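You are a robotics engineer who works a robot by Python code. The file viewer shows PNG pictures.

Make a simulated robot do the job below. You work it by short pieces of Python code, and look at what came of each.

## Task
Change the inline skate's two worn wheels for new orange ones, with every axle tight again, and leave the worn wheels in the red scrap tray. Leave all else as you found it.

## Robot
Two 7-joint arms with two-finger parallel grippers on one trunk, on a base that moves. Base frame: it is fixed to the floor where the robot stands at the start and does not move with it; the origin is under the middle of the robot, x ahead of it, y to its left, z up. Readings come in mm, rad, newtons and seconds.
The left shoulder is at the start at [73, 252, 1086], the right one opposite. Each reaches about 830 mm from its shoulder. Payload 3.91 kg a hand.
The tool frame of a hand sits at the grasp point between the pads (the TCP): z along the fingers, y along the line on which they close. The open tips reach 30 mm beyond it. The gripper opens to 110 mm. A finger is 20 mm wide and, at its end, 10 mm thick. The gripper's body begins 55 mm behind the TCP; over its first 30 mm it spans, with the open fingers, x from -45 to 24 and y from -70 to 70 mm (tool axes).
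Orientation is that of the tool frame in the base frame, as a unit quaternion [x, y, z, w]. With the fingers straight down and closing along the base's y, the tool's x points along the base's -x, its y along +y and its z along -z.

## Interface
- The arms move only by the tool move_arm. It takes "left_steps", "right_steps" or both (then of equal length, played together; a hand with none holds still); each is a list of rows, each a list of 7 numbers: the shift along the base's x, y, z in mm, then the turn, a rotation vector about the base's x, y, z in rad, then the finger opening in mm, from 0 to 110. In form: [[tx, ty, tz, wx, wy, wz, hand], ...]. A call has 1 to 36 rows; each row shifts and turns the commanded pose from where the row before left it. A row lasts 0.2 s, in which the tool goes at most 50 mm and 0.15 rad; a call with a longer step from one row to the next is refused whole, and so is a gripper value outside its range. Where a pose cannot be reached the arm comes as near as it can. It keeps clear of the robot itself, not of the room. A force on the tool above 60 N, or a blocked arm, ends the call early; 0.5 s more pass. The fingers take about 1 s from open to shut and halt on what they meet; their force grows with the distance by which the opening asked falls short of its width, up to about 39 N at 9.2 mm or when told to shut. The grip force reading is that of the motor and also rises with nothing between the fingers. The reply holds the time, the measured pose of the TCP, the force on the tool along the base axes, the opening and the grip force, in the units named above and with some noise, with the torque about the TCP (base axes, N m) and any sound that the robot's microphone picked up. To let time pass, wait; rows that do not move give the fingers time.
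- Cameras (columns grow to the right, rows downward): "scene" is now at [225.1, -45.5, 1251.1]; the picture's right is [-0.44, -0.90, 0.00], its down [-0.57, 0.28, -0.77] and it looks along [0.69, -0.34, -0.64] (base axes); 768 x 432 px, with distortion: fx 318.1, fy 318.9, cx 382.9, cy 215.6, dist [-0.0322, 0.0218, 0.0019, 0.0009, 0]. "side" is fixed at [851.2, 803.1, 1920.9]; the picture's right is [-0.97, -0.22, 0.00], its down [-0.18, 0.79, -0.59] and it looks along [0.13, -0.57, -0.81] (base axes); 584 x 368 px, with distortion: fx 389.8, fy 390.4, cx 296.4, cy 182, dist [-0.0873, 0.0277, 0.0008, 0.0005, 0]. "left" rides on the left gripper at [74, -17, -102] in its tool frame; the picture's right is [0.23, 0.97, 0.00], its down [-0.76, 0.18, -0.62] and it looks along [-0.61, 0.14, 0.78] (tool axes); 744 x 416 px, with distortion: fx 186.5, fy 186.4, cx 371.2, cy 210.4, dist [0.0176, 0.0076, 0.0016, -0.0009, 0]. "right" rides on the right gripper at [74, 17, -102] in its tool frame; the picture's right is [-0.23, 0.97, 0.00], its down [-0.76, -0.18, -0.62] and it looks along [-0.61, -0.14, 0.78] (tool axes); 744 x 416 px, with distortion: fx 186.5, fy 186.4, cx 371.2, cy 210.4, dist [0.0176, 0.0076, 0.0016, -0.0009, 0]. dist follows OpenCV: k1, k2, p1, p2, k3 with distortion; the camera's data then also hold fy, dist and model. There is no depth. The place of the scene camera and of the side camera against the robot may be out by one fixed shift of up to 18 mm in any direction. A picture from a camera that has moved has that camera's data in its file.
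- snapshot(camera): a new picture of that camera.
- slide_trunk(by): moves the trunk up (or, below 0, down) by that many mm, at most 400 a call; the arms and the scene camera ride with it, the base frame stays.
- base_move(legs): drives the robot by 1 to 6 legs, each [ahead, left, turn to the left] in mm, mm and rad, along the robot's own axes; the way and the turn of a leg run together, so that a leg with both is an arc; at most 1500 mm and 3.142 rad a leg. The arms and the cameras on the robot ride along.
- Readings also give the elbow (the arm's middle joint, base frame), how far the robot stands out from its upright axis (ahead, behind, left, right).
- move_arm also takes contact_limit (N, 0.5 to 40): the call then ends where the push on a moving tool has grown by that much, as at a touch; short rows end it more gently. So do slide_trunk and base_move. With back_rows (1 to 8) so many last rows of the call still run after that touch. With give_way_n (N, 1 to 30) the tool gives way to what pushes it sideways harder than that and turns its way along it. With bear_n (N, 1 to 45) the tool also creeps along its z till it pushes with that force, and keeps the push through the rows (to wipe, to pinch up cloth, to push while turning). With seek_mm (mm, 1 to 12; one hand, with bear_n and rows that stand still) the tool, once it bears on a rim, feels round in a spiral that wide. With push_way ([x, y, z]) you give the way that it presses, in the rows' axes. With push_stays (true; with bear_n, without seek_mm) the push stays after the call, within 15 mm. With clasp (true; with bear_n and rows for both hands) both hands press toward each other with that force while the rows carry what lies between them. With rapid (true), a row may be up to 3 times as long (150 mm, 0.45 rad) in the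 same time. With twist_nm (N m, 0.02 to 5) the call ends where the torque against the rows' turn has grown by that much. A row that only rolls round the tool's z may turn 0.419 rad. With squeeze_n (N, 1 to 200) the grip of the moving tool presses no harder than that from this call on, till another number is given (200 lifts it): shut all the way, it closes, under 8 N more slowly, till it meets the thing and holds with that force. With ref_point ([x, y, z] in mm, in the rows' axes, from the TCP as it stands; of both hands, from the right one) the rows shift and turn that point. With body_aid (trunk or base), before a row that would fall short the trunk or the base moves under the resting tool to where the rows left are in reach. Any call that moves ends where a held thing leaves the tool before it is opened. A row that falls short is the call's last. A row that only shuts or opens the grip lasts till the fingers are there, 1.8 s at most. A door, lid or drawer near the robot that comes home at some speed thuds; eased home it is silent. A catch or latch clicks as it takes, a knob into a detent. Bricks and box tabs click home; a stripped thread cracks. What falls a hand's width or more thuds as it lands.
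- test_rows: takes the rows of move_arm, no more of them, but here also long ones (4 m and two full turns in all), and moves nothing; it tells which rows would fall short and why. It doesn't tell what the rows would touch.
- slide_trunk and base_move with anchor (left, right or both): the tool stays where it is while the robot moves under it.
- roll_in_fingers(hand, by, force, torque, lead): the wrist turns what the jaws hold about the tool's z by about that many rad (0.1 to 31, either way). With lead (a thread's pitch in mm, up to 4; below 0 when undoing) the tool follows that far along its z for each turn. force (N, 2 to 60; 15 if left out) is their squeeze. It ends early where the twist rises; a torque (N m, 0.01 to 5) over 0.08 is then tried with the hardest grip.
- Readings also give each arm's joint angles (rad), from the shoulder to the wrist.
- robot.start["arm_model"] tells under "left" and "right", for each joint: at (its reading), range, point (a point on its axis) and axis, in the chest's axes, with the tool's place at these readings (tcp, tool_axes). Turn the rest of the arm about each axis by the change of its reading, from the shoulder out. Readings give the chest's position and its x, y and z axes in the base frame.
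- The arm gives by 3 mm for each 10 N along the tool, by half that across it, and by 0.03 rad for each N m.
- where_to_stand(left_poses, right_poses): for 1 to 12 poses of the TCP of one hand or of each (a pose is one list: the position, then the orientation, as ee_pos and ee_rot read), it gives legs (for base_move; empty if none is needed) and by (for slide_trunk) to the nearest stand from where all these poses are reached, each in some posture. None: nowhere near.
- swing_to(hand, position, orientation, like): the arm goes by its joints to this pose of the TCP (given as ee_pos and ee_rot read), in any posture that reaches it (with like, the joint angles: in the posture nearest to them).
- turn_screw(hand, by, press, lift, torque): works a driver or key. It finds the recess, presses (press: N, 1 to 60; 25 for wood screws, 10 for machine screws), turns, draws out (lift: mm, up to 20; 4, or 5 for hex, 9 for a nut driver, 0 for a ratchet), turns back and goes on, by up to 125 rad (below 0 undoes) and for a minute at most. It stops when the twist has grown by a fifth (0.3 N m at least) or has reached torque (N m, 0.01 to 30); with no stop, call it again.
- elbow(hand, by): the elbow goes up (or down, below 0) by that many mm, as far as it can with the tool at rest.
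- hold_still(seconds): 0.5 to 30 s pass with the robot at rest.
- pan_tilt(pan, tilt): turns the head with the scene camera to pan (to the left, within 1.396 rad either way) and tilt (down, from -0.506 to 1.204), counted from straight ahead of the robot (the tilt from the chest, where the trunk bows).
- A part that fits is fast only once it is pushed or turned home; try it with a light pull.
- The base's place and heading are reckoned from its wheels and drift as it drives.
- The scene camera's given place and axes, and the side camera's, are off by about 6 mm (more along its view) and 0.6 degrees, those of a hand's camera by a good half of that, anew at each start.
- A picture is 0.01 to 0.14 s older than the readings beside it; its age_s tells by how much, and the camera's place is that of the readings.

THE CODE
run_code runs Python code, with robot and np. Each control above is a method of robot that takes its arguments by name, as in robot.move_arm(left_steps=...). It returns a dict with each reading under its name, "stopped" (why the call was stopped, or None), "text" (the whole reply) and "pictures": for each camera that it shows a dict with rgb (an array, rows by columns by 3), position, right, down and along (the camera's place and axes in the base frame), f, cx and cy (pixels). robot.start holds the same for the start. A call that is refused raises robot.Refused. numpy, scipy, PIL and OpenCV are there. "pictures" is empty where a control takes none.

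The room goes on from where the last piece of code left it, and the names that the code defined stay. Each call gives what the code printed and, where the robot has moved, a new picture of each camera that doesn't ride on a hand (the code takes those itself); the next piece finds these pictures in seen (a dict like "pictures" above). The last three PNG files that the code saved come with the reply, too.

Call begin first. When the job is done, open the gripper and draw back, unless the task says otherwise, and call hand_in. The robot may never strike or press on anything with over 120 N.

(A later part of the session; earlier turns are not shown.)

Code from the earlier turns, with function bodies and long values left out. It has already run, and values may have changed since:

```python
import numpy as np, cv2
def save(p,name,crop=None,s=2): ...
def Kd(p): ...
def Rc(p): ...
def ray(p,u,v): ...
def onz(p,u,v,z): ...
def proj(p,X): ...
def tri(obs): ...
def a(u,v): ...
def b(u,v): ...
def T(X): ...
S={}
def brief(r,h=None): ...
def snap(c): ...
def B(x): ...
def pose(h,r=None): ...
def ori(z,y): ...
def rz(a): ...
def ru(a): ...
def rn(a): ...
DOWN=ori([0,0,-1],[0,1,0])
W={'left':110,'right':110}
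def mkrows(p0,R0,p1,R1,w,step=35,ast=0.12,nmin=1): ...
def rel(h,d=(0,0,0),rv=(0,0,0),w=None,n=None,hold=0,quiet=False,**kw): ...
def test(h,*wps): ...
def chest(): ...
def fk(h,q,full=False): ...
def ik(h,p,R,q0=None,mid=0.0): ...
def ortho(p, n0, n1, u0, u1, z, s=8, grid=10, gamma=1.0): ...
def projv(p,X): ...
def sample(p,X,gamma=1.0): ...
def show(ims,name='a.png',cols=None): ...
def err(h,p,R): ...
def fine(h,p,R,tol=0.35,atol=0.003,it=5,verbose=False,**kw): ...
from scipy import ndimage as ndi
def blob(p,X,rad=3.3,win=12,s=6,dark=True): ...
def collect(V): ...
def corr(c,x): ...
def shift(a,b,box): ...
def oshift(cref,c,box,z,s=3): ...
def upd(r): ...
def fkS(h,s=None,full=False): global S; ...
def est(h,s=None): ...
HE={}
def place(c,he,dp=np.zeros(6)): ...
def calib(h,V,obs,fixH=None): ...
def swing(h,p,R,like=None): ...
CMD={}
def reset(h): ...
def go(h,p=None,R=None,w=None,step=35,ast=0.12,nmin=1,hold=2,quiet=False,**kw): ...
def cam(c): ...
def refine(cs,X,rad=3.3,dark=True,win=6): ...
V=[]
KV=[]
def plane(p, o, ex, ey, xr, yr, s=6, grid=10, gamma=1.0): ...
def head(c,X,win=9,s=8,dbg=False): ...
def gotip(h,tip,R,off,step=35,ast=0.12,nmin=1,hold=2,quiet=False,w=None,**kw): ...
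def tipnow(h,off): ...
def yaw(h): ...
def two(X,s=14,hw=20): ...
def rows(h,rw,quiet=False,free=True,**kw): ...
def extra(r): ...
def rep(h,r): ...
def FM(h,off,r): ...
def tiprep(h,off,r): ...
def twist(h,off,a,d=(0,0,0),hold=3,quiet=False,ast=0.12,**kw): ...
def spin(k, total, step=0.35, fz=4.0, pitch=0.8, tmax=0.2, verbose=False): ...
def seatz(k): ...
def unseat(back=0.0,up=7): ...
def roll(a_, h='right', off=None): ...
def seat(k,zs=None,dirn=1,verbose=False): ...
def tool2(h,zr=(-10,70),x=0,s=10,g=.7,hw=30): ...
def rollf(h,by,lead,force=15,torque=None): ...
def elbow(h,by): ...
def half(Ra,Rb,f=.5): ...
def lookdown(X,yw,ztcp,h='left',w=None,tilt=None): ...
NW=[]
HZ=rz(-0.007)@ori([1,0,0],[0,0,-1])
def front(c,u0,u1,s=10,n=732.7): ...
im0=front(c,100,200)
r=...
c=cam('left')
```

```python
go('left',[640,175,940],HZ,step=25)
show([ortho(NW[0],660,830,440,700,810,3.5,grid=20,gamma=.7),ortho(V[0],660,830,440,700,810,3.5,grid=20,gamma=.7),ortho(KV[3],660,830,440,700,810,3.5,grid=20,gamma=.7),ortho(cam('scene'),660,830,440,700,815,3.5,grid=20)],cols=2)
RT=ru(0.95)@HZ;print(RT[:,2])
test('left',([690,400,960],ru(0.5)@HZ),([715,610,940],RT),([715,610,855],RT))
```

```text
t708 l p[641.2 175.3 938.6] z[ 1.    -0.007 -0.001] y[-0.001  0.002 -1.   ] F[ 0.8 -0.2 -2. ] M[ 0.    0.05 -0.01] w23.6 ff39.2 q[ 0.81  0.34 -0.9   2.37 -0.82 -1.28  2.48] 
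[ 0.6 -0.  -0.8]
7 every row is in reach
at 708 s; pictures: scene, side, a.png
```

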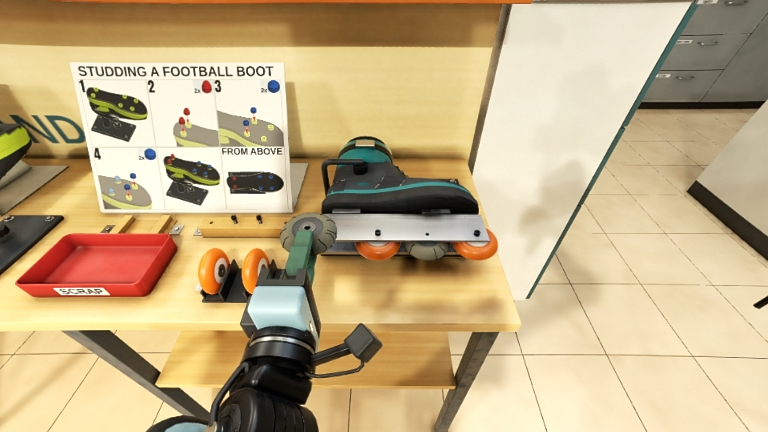

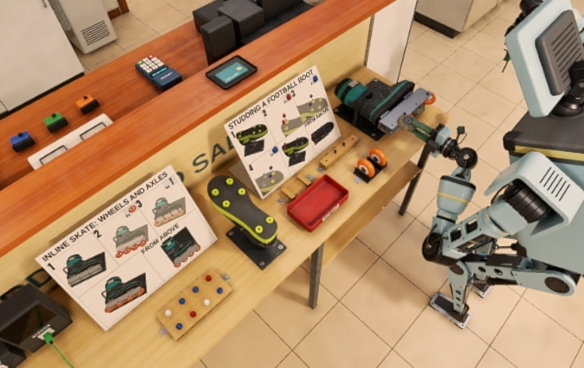

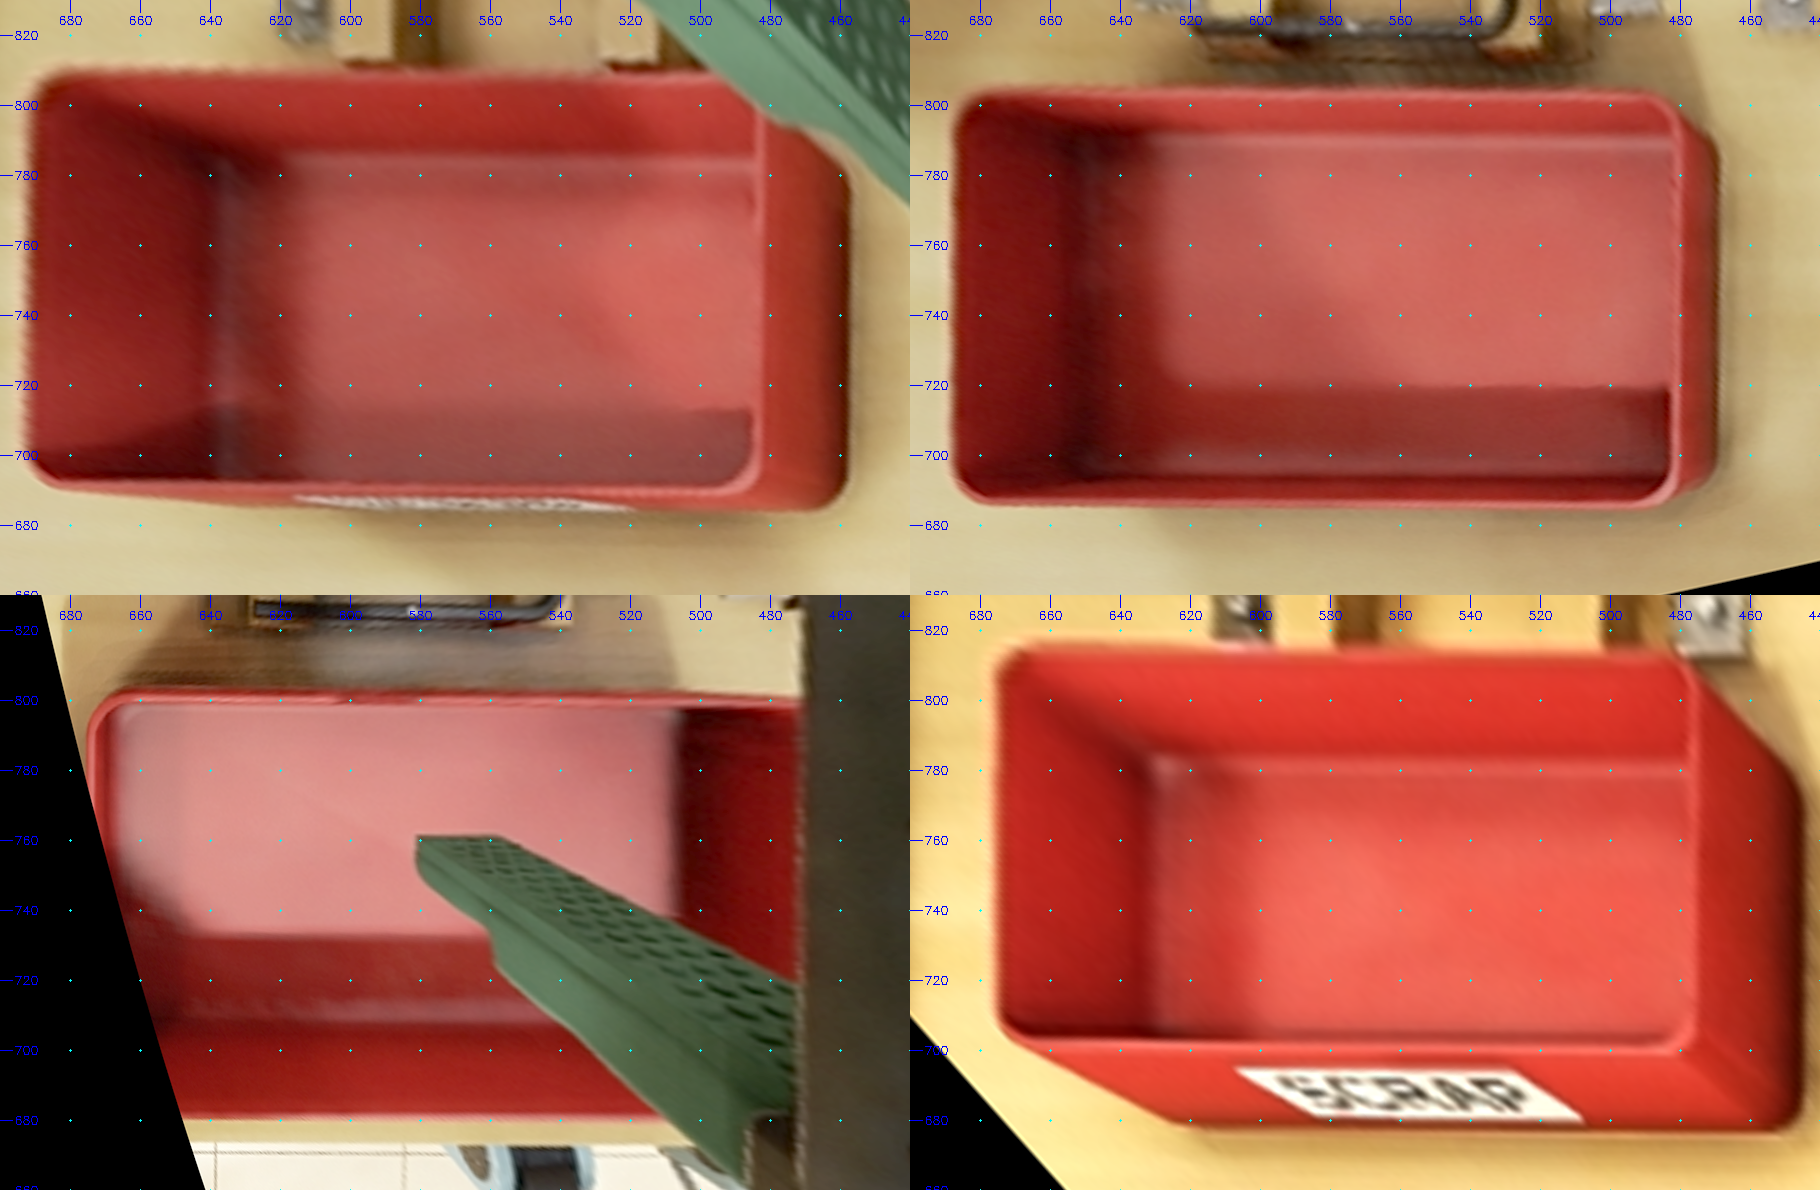

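```python
go('left',[690,400,965],ru(0.5)@HZ,quiet=True);go('left',[735,622,920],RT);print(T(S['left_elbow']))
go('left',[735,622,870],RT,step=15,quiet=True)
r=rel('left',[0,0,-25],n=14,contact_limit=3)
cS=cam('scene');save(cS,'a.png',(0,130,260,330),5)
```

```text
t712 l p[734.1 622.4 920.3] z[ 0.579 -0.006 -0.815] y[-0.815  0.001 -0.579] F[-0.2  0.3 -0.8] M[ 0.01  0.06 -0.02] w23.6 ff38.7 q[ 1.02  1.15 -0.15  1.62  1.13 -1.32  1.69] 
[333.3 632.2 972.9]
t716 l p[733.9 622.1 853.1] z[ 0.585 -0.006 -0.811] y[-0.811  0.001 -0.585] F[-0.4 -0.3  0.2] M[ 0.03 -0.03 -0.01] w23.6 ff39.8 q[ 0.88  1.11 -0.14  1.6   1.08 -1.18  1.67] stopped in row 12 (left hand): TOUCH
at 716 s; pictures: scene, side, a.png
```

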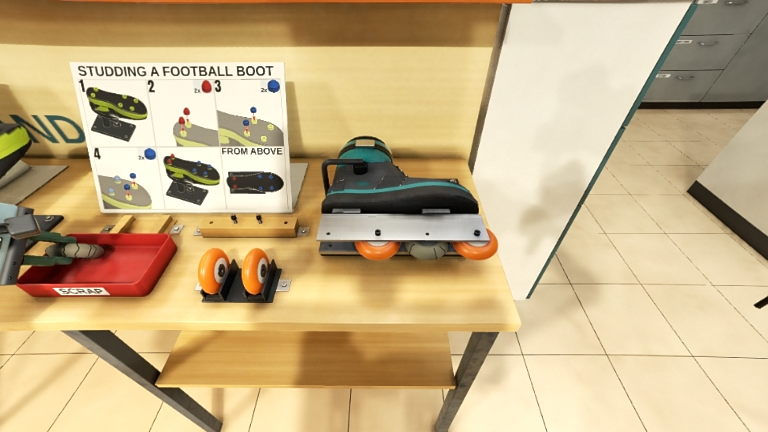

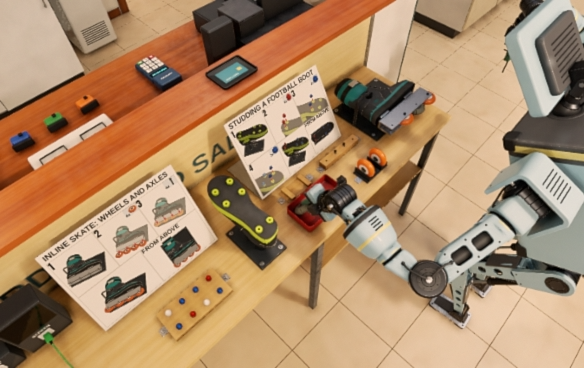

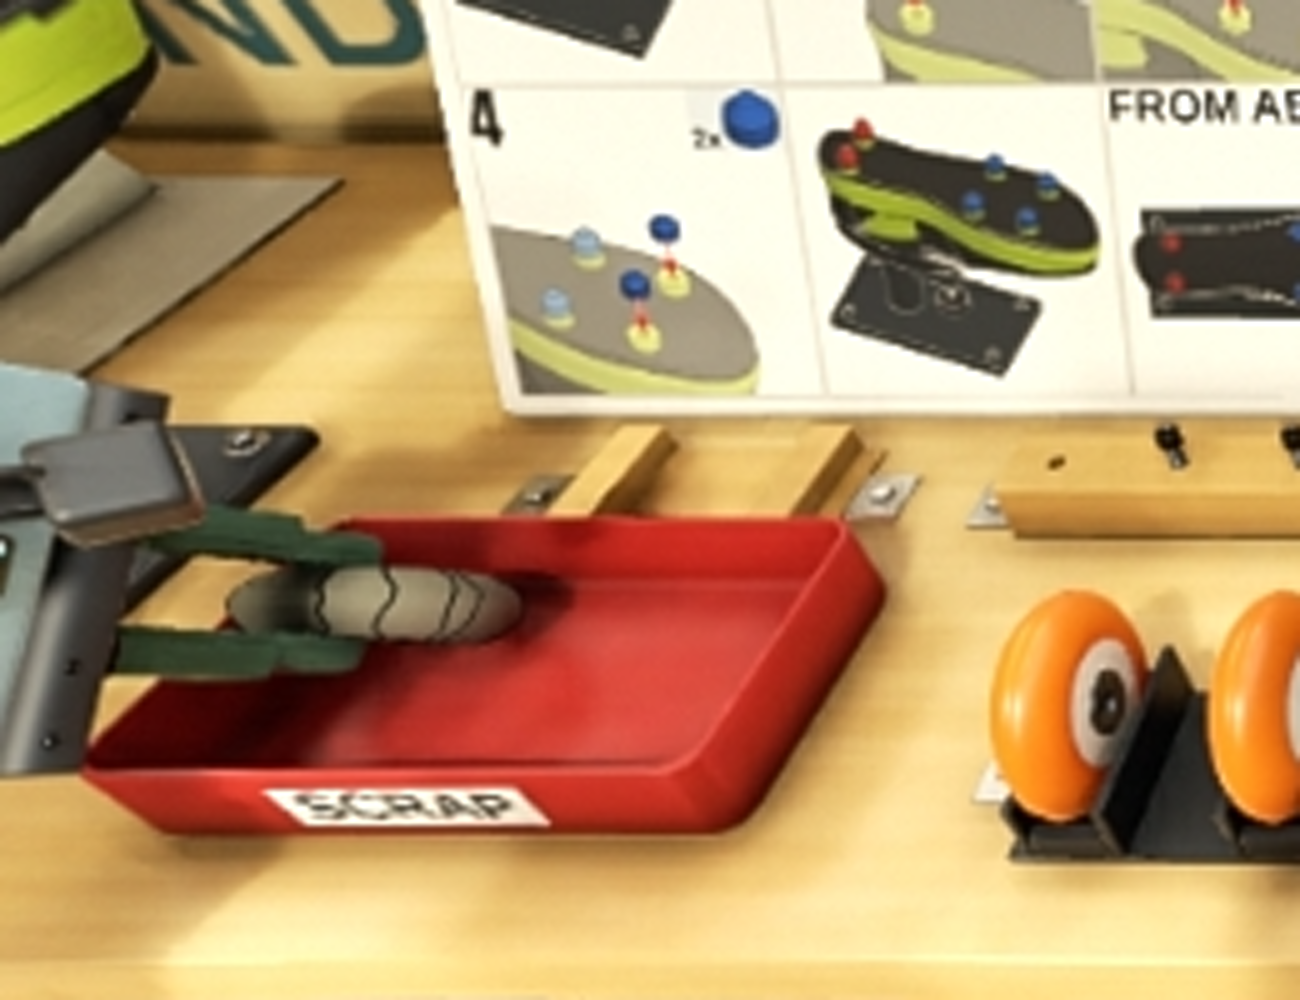

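```python
def layoff():
    rw=[[0,0,0,0,0,0,w] for w in(28,33,38,43,48,53,58,62)];W['left']=62
    r=rows('left',rw)
    r=rel('left',-35*RT[:,2],n=12,contact_limit=6)
    r=rel('left',[0,0,70],n=4)
layoff()
cS=cam('scene');save(cS,'a.png',(0,130,260,330),5)
```

```text
t718 l p[734.  622.2 853.6] z[ 0.584 -0.006 -0.812] y[-0.812  0.001 -0.584] F[-0.5  0.4 -0.1] M[ 0.01 -0.    0.  ] w61.9 ff0.0 q[ 0.88  1.11 -0.14  1.6   1.08 -1.18  1.67] 
t721 l p[714.2 622.3 881.4] z[ 0.583 -0.005 -0.812] y[-0.812  0.003 -0.583] F[-0.1  0.2 -0.1] M[ 0.04  0.   -0.03] w61.8 ff0.1 q[ 0.8   1.18 -0.05  1.69  1.13 -1.21  1.71] 
t722 l p[713.9 623.  950.6] z[ 0.583 -0.005 -0.812] y[-0.812  0.001 -0.583] F[0.1 0.2 0.2] M[ 0.02  0.   -0.03] w61.8 ff0.0 q[ 0.97  1.22 -0.07  1.7   1.19 -1.36  1.72]
at 722 s; pictures: scene, side, a.png
```

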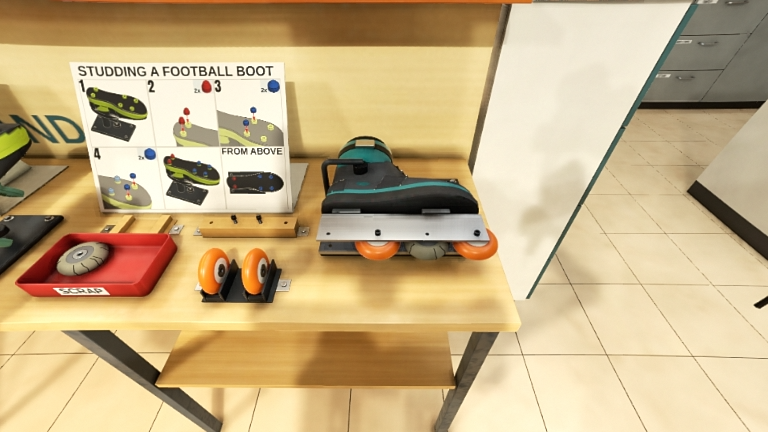

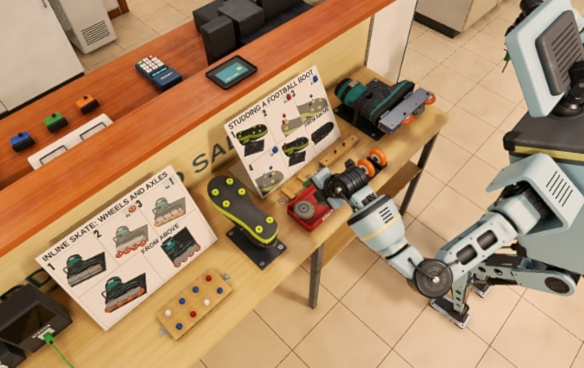

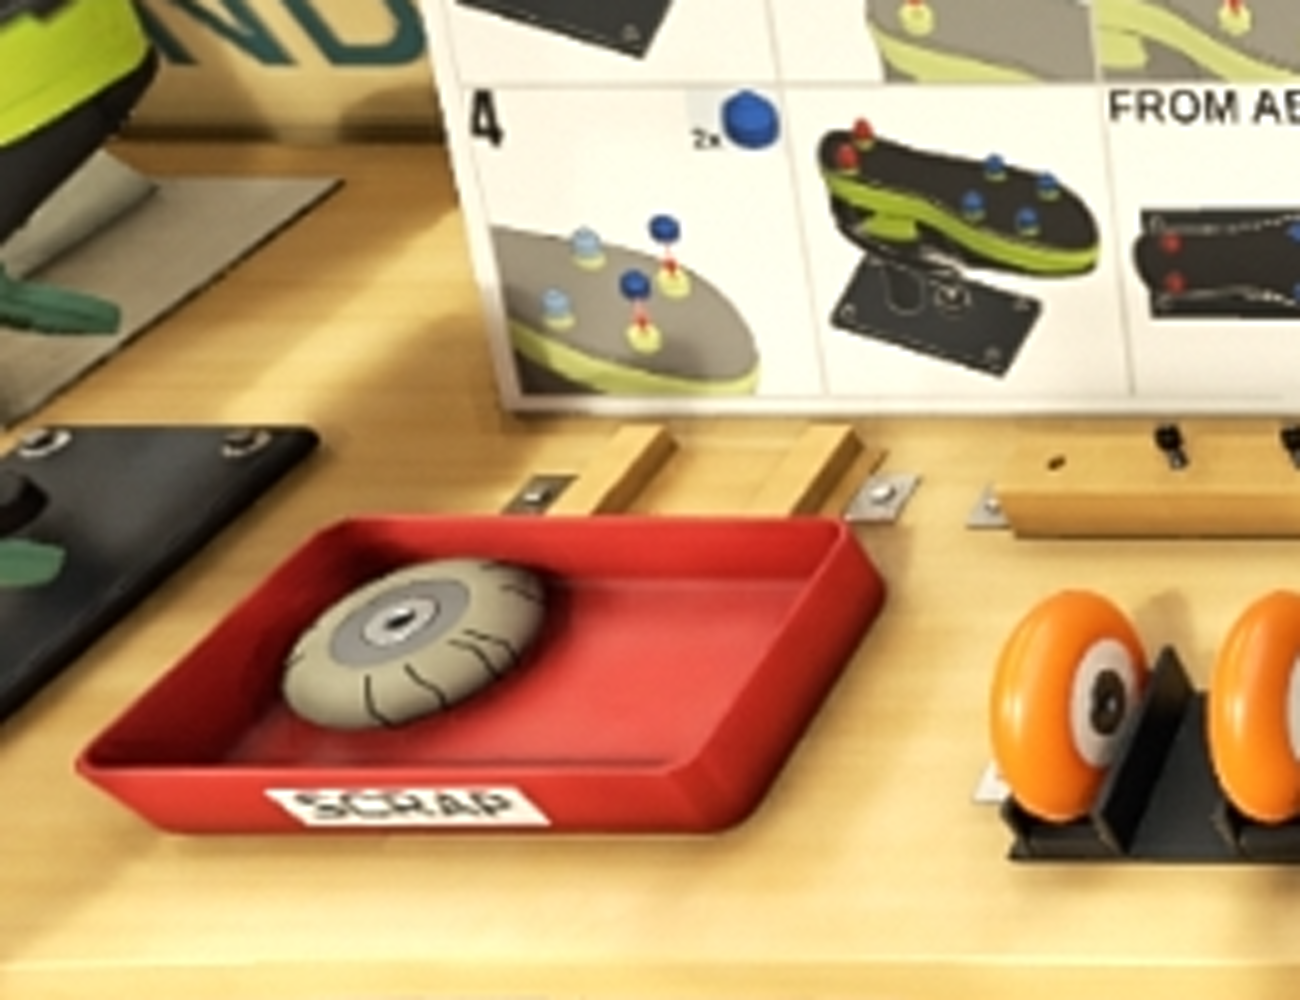

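```python
go('left',[690,400,965],ru(0.5)@HZ,w=44,quiet=True);go('left',[640,175,940],HZ,quiet=True)
go('left',[640,4.1,900],HZ,quiet=True);go('left',[650,4.1,857.8],HZ,step=20,hold=4);print(T(S['left_elbow']))
c=cam('left');im0=front(c,-60,190,s=7,n=731.5)
r=go('left',[698.3,4.1,857.8],HZ,step=3,contact_limit=3,hold=4)
c=cam('left');show([im0,front(c,-60,40,n=731.5)],cols=1)
```

```text
t730 l p[650.7   3.  859.2] z[ 1.    -0.005  0.002] y[ 0.002  0.001 -1.   ] F[ 0.1 -0.   0.5] M[ 0.    0.   -0.04] w44.2 ff0.1 q[ 0.87 -0.06 -1.15  1.77 -1.15 -1.26  2.75] 
[357.1 284.7 774.3]
t734 l p[698.7   4.  858.6] z[ 1.    -0.006  0.003] y[ 0.003  0.002 -1.   ] F[-0.7 -0.7 -0.1] M[0.01 0.01 0.05] w44.2 ff0.2 q[ 0.95 -0.07 -1.08  1.65 -1.09 -1.19  2.79]
at 734 s; pictures: scene, side, a.png
```

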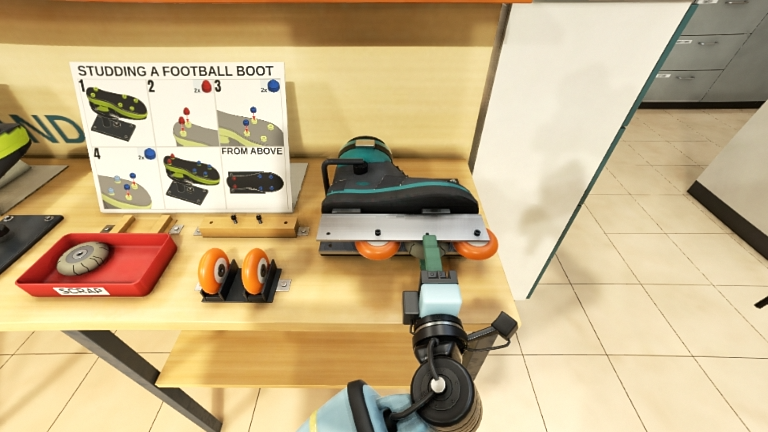

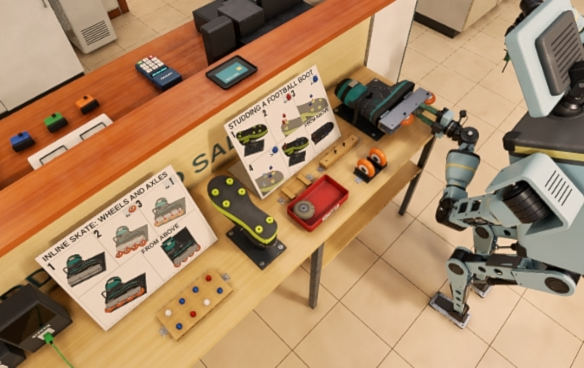

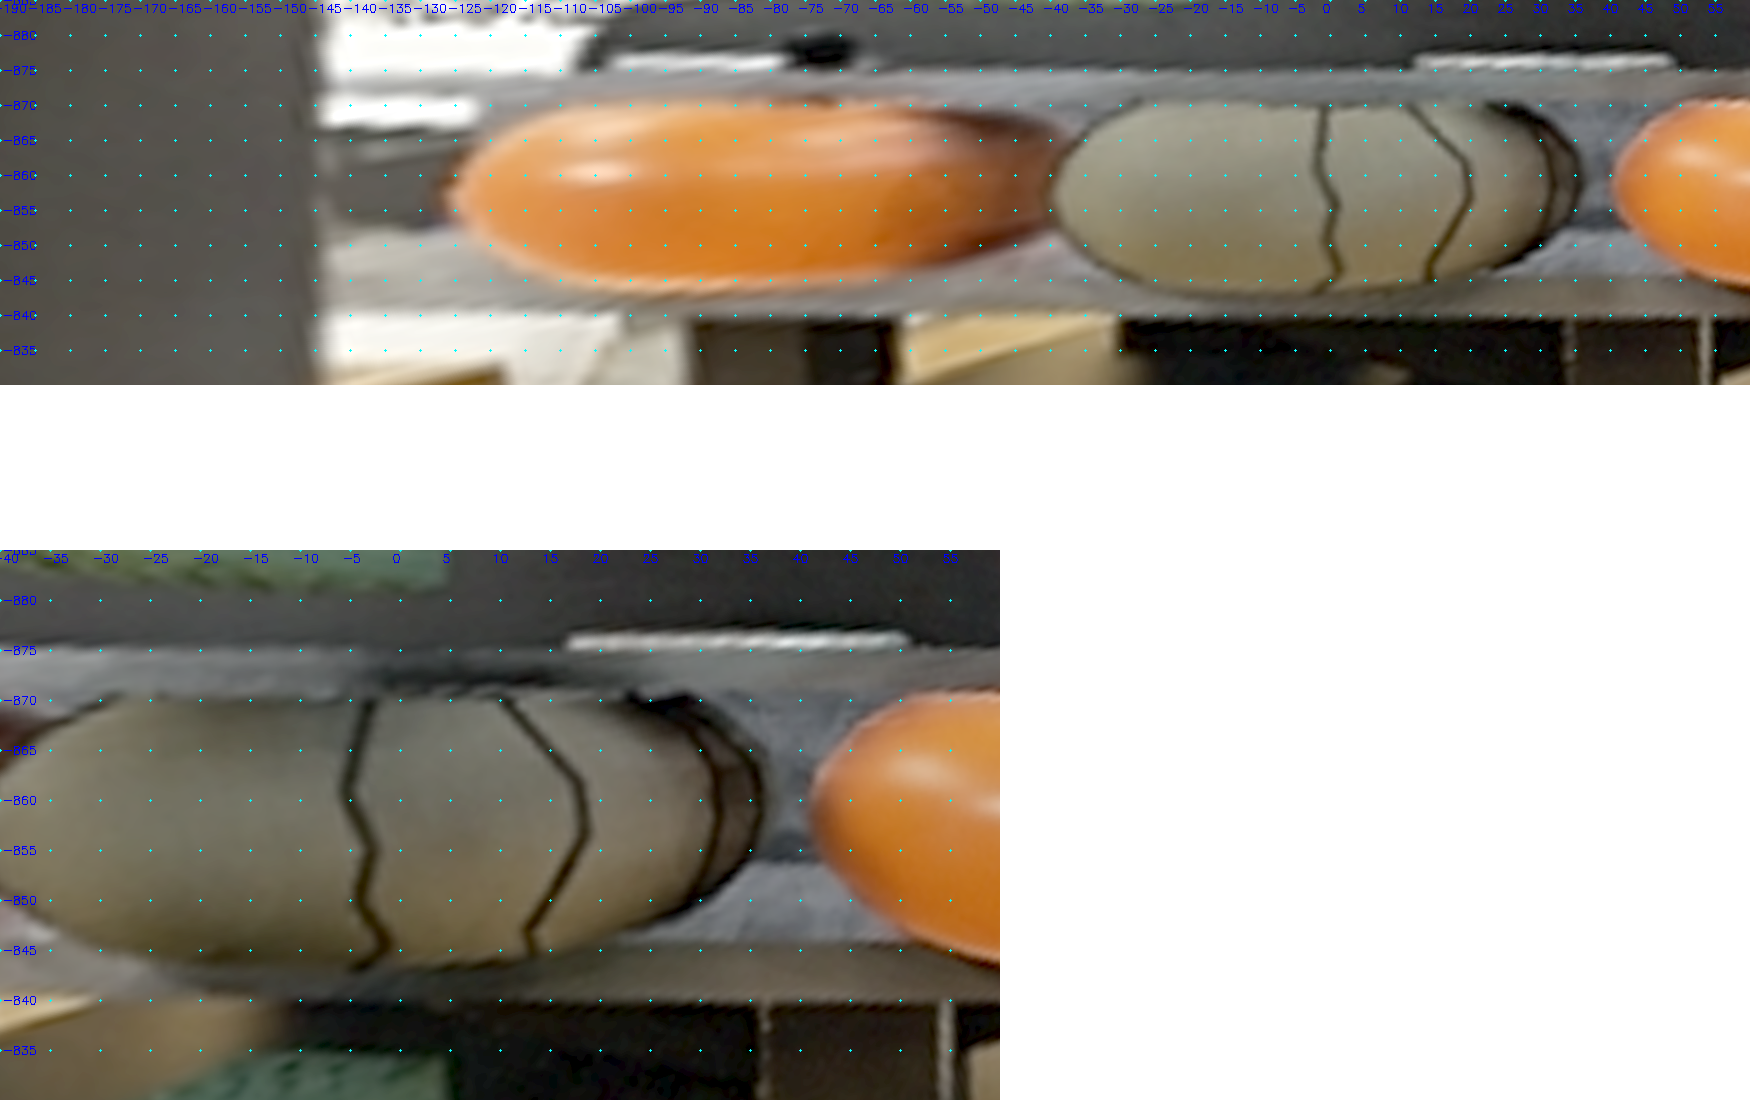

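```python
r=rel('left',w=0,hold=4,squeeze_n=200)
ok=20<r['left_width']<26
if ok:
    for i in range(3):
        r=rel('left',[-22,0.15,0],n=8,hold=1,contact_limit=8)
        if r['stopped']: ok=False;break
if ok:
    c=cam('left');show([front(c,-60,140,s=8,n=731.5)],cols=1)
    go('left',[635,10,905],HZ,quiet=True);go('left',[635,175,940],HZ,quiet=True)
    go('left',[690,400,965],ru(0.5)@HZ,quiet=True);go('left',[735,528,920],RT,hold=4)
    c=cam('left');save(c,'b.png',None,2)
```

```text
t736 l p[698.7   4.  858.6] z[ 1.    -0.006  0.003] y[ 0.003  0.001 -1.   ] F[-0.  -1.1  0.8] M[-0.01 -0.03  0.  ] w23.6 ff39.1 q[ 0.95 -0.07 -1.08  1.65 -1.09 -1.19  2.79] 
t738 l p[677.    5.  857.7] z[ 1.    -0.006  0.002] y[ 0.002  0.002 -1.   ] F[ 1.5 -0.3  0.2] M[ 0.01 -0.09  0.01] w23.6 ff38.7 q[ 0.9  -0.06 -1.11  1.71 -1.12 -1.22  2.77] 
t740 l p[654.4   5.4 856.5] z[ 1.    -0.005 -0.001] y[-0.001  0.004 -1.   ] F[-0.  -0.4 -0.1] M[0.01 0.03 0.  ] w23.6 ff38.1 q[ 0.87 -0.05 -1.14  1.76 -1.15 -1.25  2.76] 
t742 l p[633.2   5.1 857.3] z[ 1.    -0.005  0.   ] y[ 0.     0.002 -1.   ] F[ 1.6 -0.1  0. ] M[-0.    0.06  0.  ] w23.6 ff38.9 q[ 0.83 -0.05 -1.17  1.8  -1.18 -1.28  2.74] 
t748 l p[735.3 529.9 920.7] z[ 0.582 -0.008 -0.813] y[-0.813 -0.001 -0.582] F[ 0.4  0.3 -1.5] M[-0.01  0.03 -0.02] w23.6 ff39.1 q[ 1.08  1.04 -0.23  1.84  0.98 -1.44  1.93]
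at 748 s; pictures: scene, side, a.png, b.png
```

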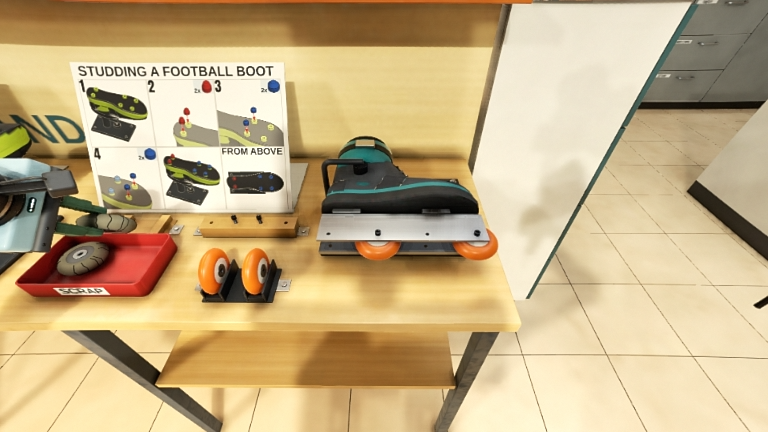

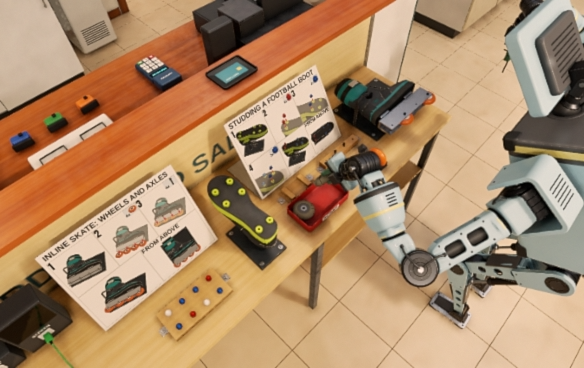

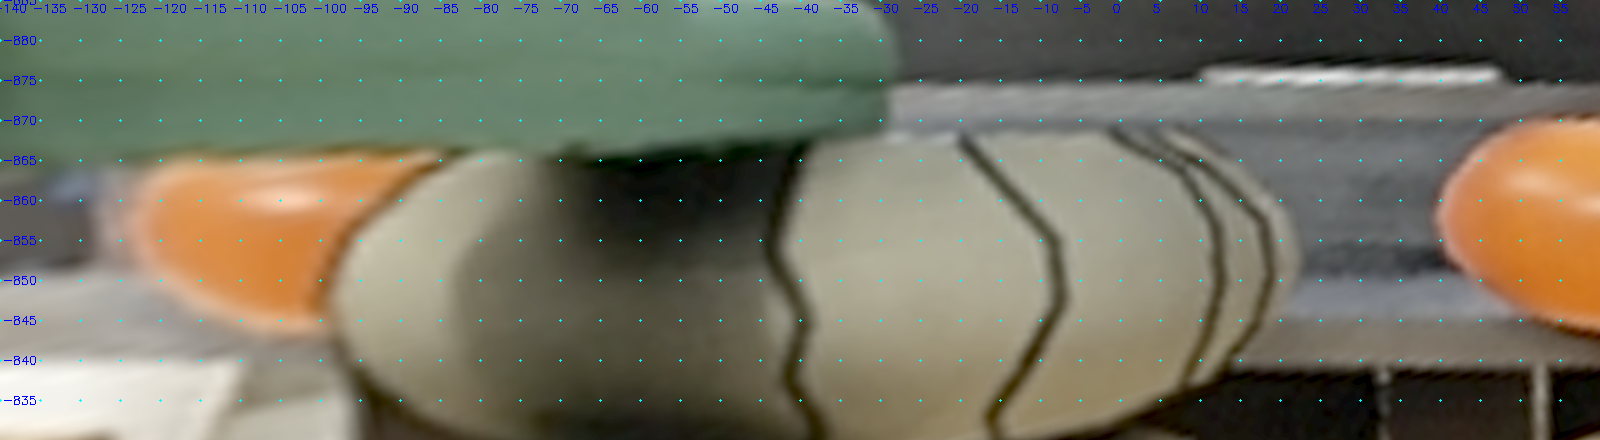

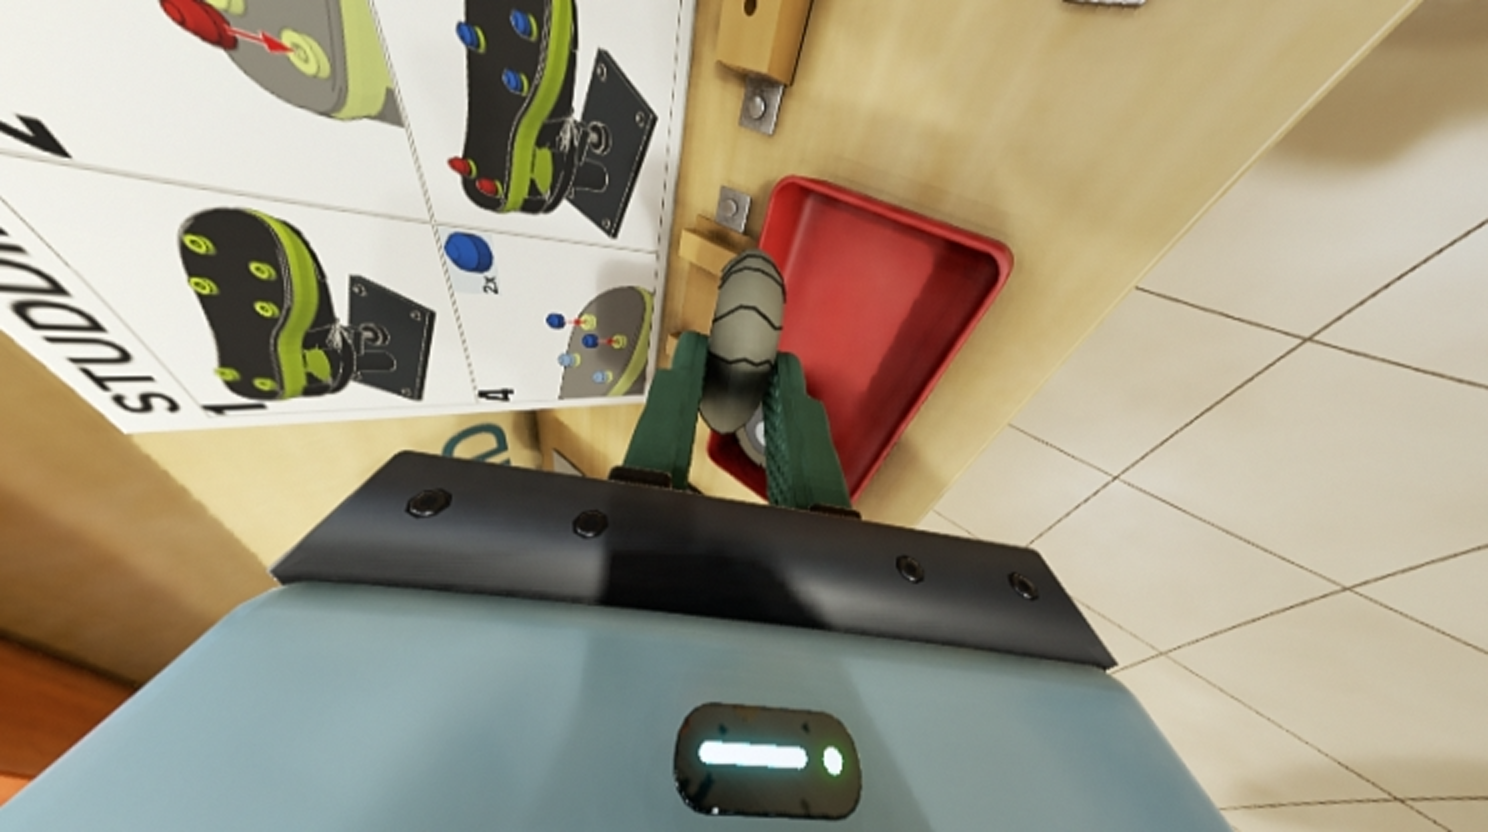

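```python
cWorn=c
go('left',[735,528,870],RT,step=15,quiet=True)
r=rel('left',[0,0,-25],n=14,contact_limit=3)
if est('left')[0][2]<857: layoff()
cS=cam('scene');save(cS,'a.png',(0,130,260,330),4)
def face(c,u,s=8): return plane(c,[0,u,0],[1,0,0],[0,0,-1],(665,755),(-875,-785),s,grid=10,gamma=.7)
show([face(NW[1],298.5,7),face(NW[2],344.5,7)],'b.png')
```

```text
t752 l p[736.4 528.1 854.5] z[ 0.583 -0.008 -0.812] y[-0.812 -0.004 -0.583] F[0.5 0.2 1. ] M[ 0.   -0.04  0.05] w23.6 ff39.3 q[ 0.94  1.02 -0.25  1.82  0.91 -1.28  1.93] stopped in row 10 (left hand): TOUCH
t756 l p[736.1 527.8 854.6] z[ 0.582 -0.007 -0.813] y[-0.813 -0.001 -0.582] F[-0.2 -0.8 -0.9] M[-0.   -0.01  0.  ] w61.5 ff0.5 q[ 0.94  1.02 -0.25  1.82  0.91 -1.29  1.93] 
t758 l p[715.6 527.2 882.4] z[ 0.583 -0.008 -0.812] y[-0.812 -0.001 -0.583] F[-0.4  0.   0.2] M[ 0.    0.   -0.03] w61.7 ff0.1 q[ 0.9   1.09 -0.18  1.91  0.96 -1.33  1.97] 
t760 l p[715.2 526.8 953.6] z[ 0.583 -0.007 -0.813] y[-0.813 -0.002 -0.583] F[-0.6 -0.3 -1.1] M[ 0.01 -0.03 -0.01] w61.7 ff0.1 q[ 1.09  1.1  -0.18  1.92  1.04 -1.5   1.97]
at 760 s; pictures: scene, side, a.png, b.png
```

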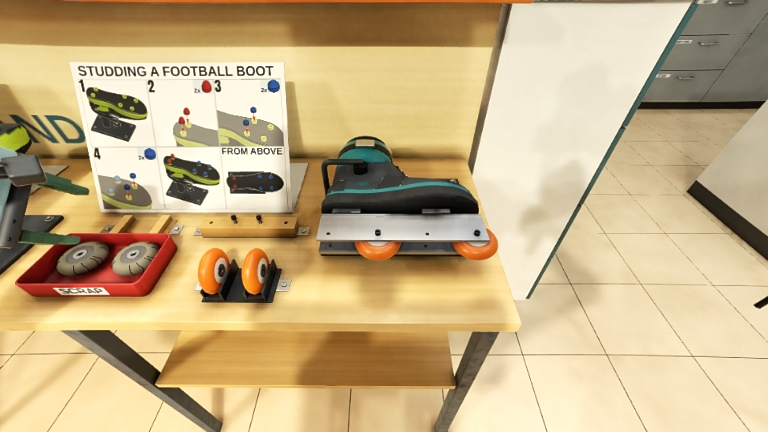

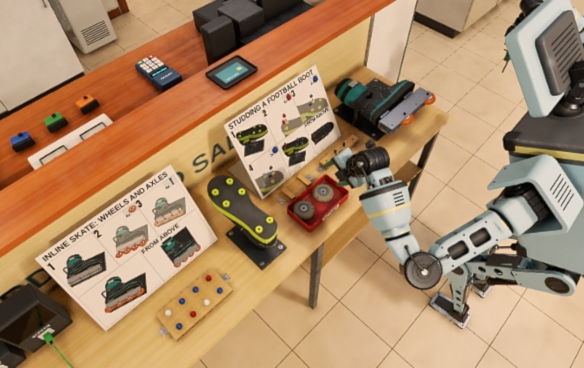

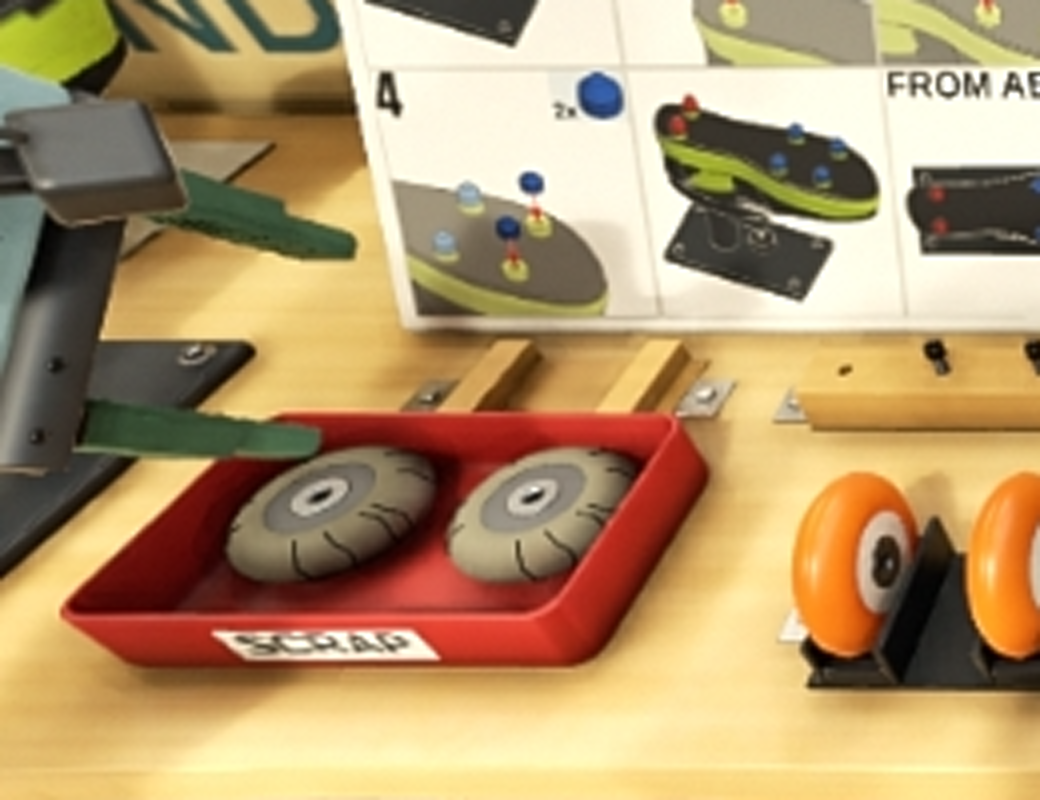

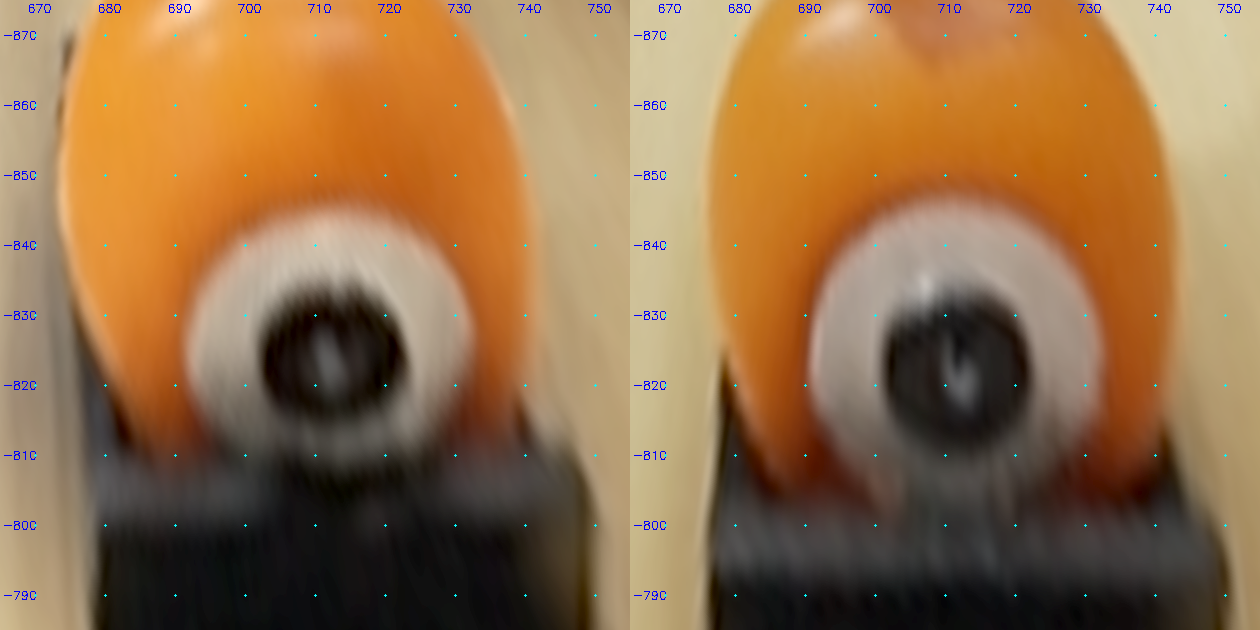

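```python
DW=rz(-0.007)@DOWN
test('left',([715,400,965],half(RT,DW)),([712,286.5,940],DW),([712,286.5,870],DW))
go('left',[715,400,965],half(RT,DW),w=44,quiet=True);go('left',[712,286.5,940],DW);print(T(S['left_elbow']))
r=go('left',[712,286.5,900],DW,step=15,quiet=True);r=go('left',[712,286.5,870],DW,step=4,contact_limit=3,hold=4)
def fan(c,ys=(-30,30),s=8,g=.7):
    # view by bearing in the tool's x-z plane: rows = angle from tool z toward -x (deg), columns = y at 150 mm
    p,R=c['est'];o=c['position']
    an=np.radians(np.arange(0,50,0.05)+0.025);y=np.arange(ys[0],ys[1],1/s)
    yy,aa=np.meshgrid(y,an)
    X=o+150*(np.cos(aa)[...,None]*R[:,2]-np.sin(aa)[...,None]*R[:,0])+(yy-HE[c['name']][0][1])[...,None]*R[:,1]
    im=sample(c,X,g)
    for d in range(0,50,2):
        cv2.line(im,(0,d*20),(10,d*20),(0,0,255),1);cv2.putText(im,str(d),(12,d*20+4),0,0.4,(0,0,255),1)
        for x in range(0,im.shape[1],40): cv2.circle(im,(x,d*20),1,(0,255,255),-1)
    return im
c=cam('left');show([fan(cWorn),fan(c)])
```

```text
7 every row is in reach
t764 l p[712.6 285.8 938.6] z[ 0.001 -0.002 -1.   ] y[ 0.009  1.    -0.002] F[-0.2 -0.1 -0.3] M[-0.01 -0.02  0.02] w43.9 ff0.0 q[ 1.98  0.68 -1.25  1.66  1.49 -1.82  0.95] 
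[ 515.8  514.3 1056.9]
t767 l p[713.  286.5 869.3] z[ 0.001 -0.001 -1.   ] y[ 0.008  1.    -0.001] F[-1.1  0.7  0.5] M[-0.01  0.03 -0.02] w43.9 ff0.2 q[ 1.87  0.69 -1.3   1.67  1.4  -1.7   0.94]
at 767 s; pictures: scene, side, a.png
```

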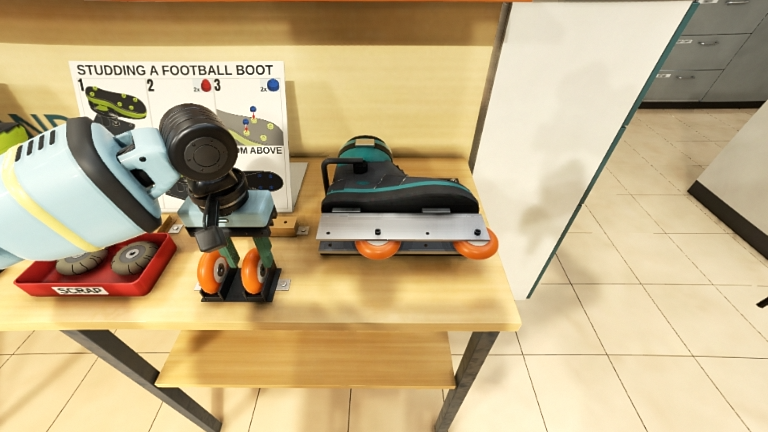

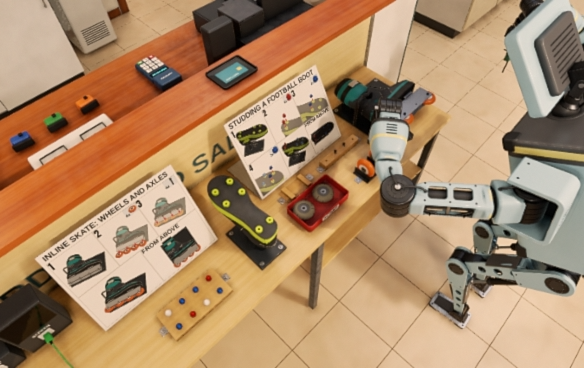

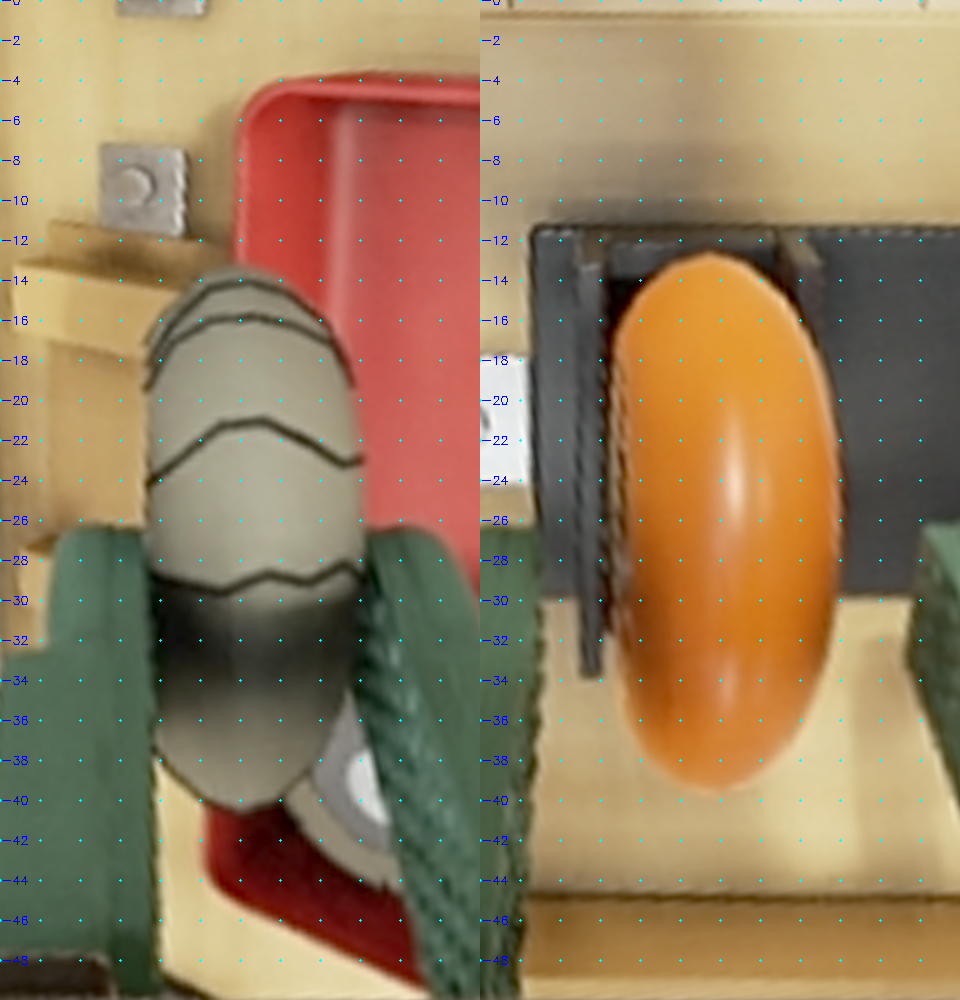

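```python
def wheelin(c,RW=38.0,dbg=True):
    p,R=c['est'];o=c['position'];he=HE[c['name']][0]
    an=np.arange(8,46,0.02);y=np.arange(-3,3.1,0.5);yy,aa=np.meshgrid(y,np.radians(an))
    X=o+157*(np.cos(aa)[...,None]*R[:,2]-np.sin(aa)[...,None]*R[:,0])+(yy-he[1])[...,None]*R[:,1]
    im=sample(c,X).astype(float);res=[]
    for lo,hi,sg in((11,15.5,1),(37.5,42.5,-1)):
        e=[]
        for j in range(len(y)):
            g=np.linalg.norm(ndi.gaussian_filter1d(im[:,j],8,axis=0,order=1),axis=1);m=(an>lo)&(an<hi)
            e.append(an[m][np.argmax(g[m])])
        e=np.array(e);res.append(np.median(e[3:-3]))
    mid=np.radians(np.mean(res));hf=np.radians(res[1]-res[0])/2;d=RW/np.sin(hf)
    out=np.array([he[0]-d*np.sin(mid),0,he[2]+d*np.cos(mid)])
    if dbg: print('tangents',np.round(res,2).tolist(),'centre',np.round(out,2).tolist())
    return out
wheelin(cWorn);wheelin(c)
rel('left',[-1.2,-1.3,-1.5],hold=2,quiet=True)
r=rel('left',w=0,hold=4,squeeze_n=200)
r=rel('left',[0,0,45],n=12,contact_limit=6)
go('left',[700,280,965],DW,hold=4)
c=cam('left');WC=wheelin(c);show([fan(cWorn),fan(c)])
```

```text
tangents [14.48, 40.38] centre [-5.1, 0.0, 52.07]
tangents [12.78, 39.38] centre [0.4, 0.0, 49.93]
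t770 l p[712.  284.4 868.8] z[ 0.005  0.003 -1.   ] y[0.008 1.    0.003] F[-0.5  0.5  0.3] M[-0.   -0.04 -0.04] w23.3 ff39.3 q[ 1.87  0.69 -1.3   1.68  1.39 -1.7   0.95] 
t772 l p[712.6 284.6 914.8] z[ 0.005  0.003 -1.   ] y[0.008 1.    0.003] F[ 0.2  0.  -0.7] M[-0.    0.02  0.01] w23.3 ff39.6 q[ 1.94  0.68 -1.25  1.67  1.45 -1.79  0.96] 
t774 l p[701.1 280.2 966.6] z[-0.002  0.002 -1.   ] y[0.007 1.    0.002] F[-0.6  0.7 -0.5] M[-0.   -0.01  0.  ] w23.3 ff39.1 q[ 2.08  0.69 -1.32  1.7   1.58 -1.81  1.  ] 
tangents [13.34, 40.58] centre [-0.14, 0.0, 45.4]
at 774 s; pictures: scene, side, a.png
```

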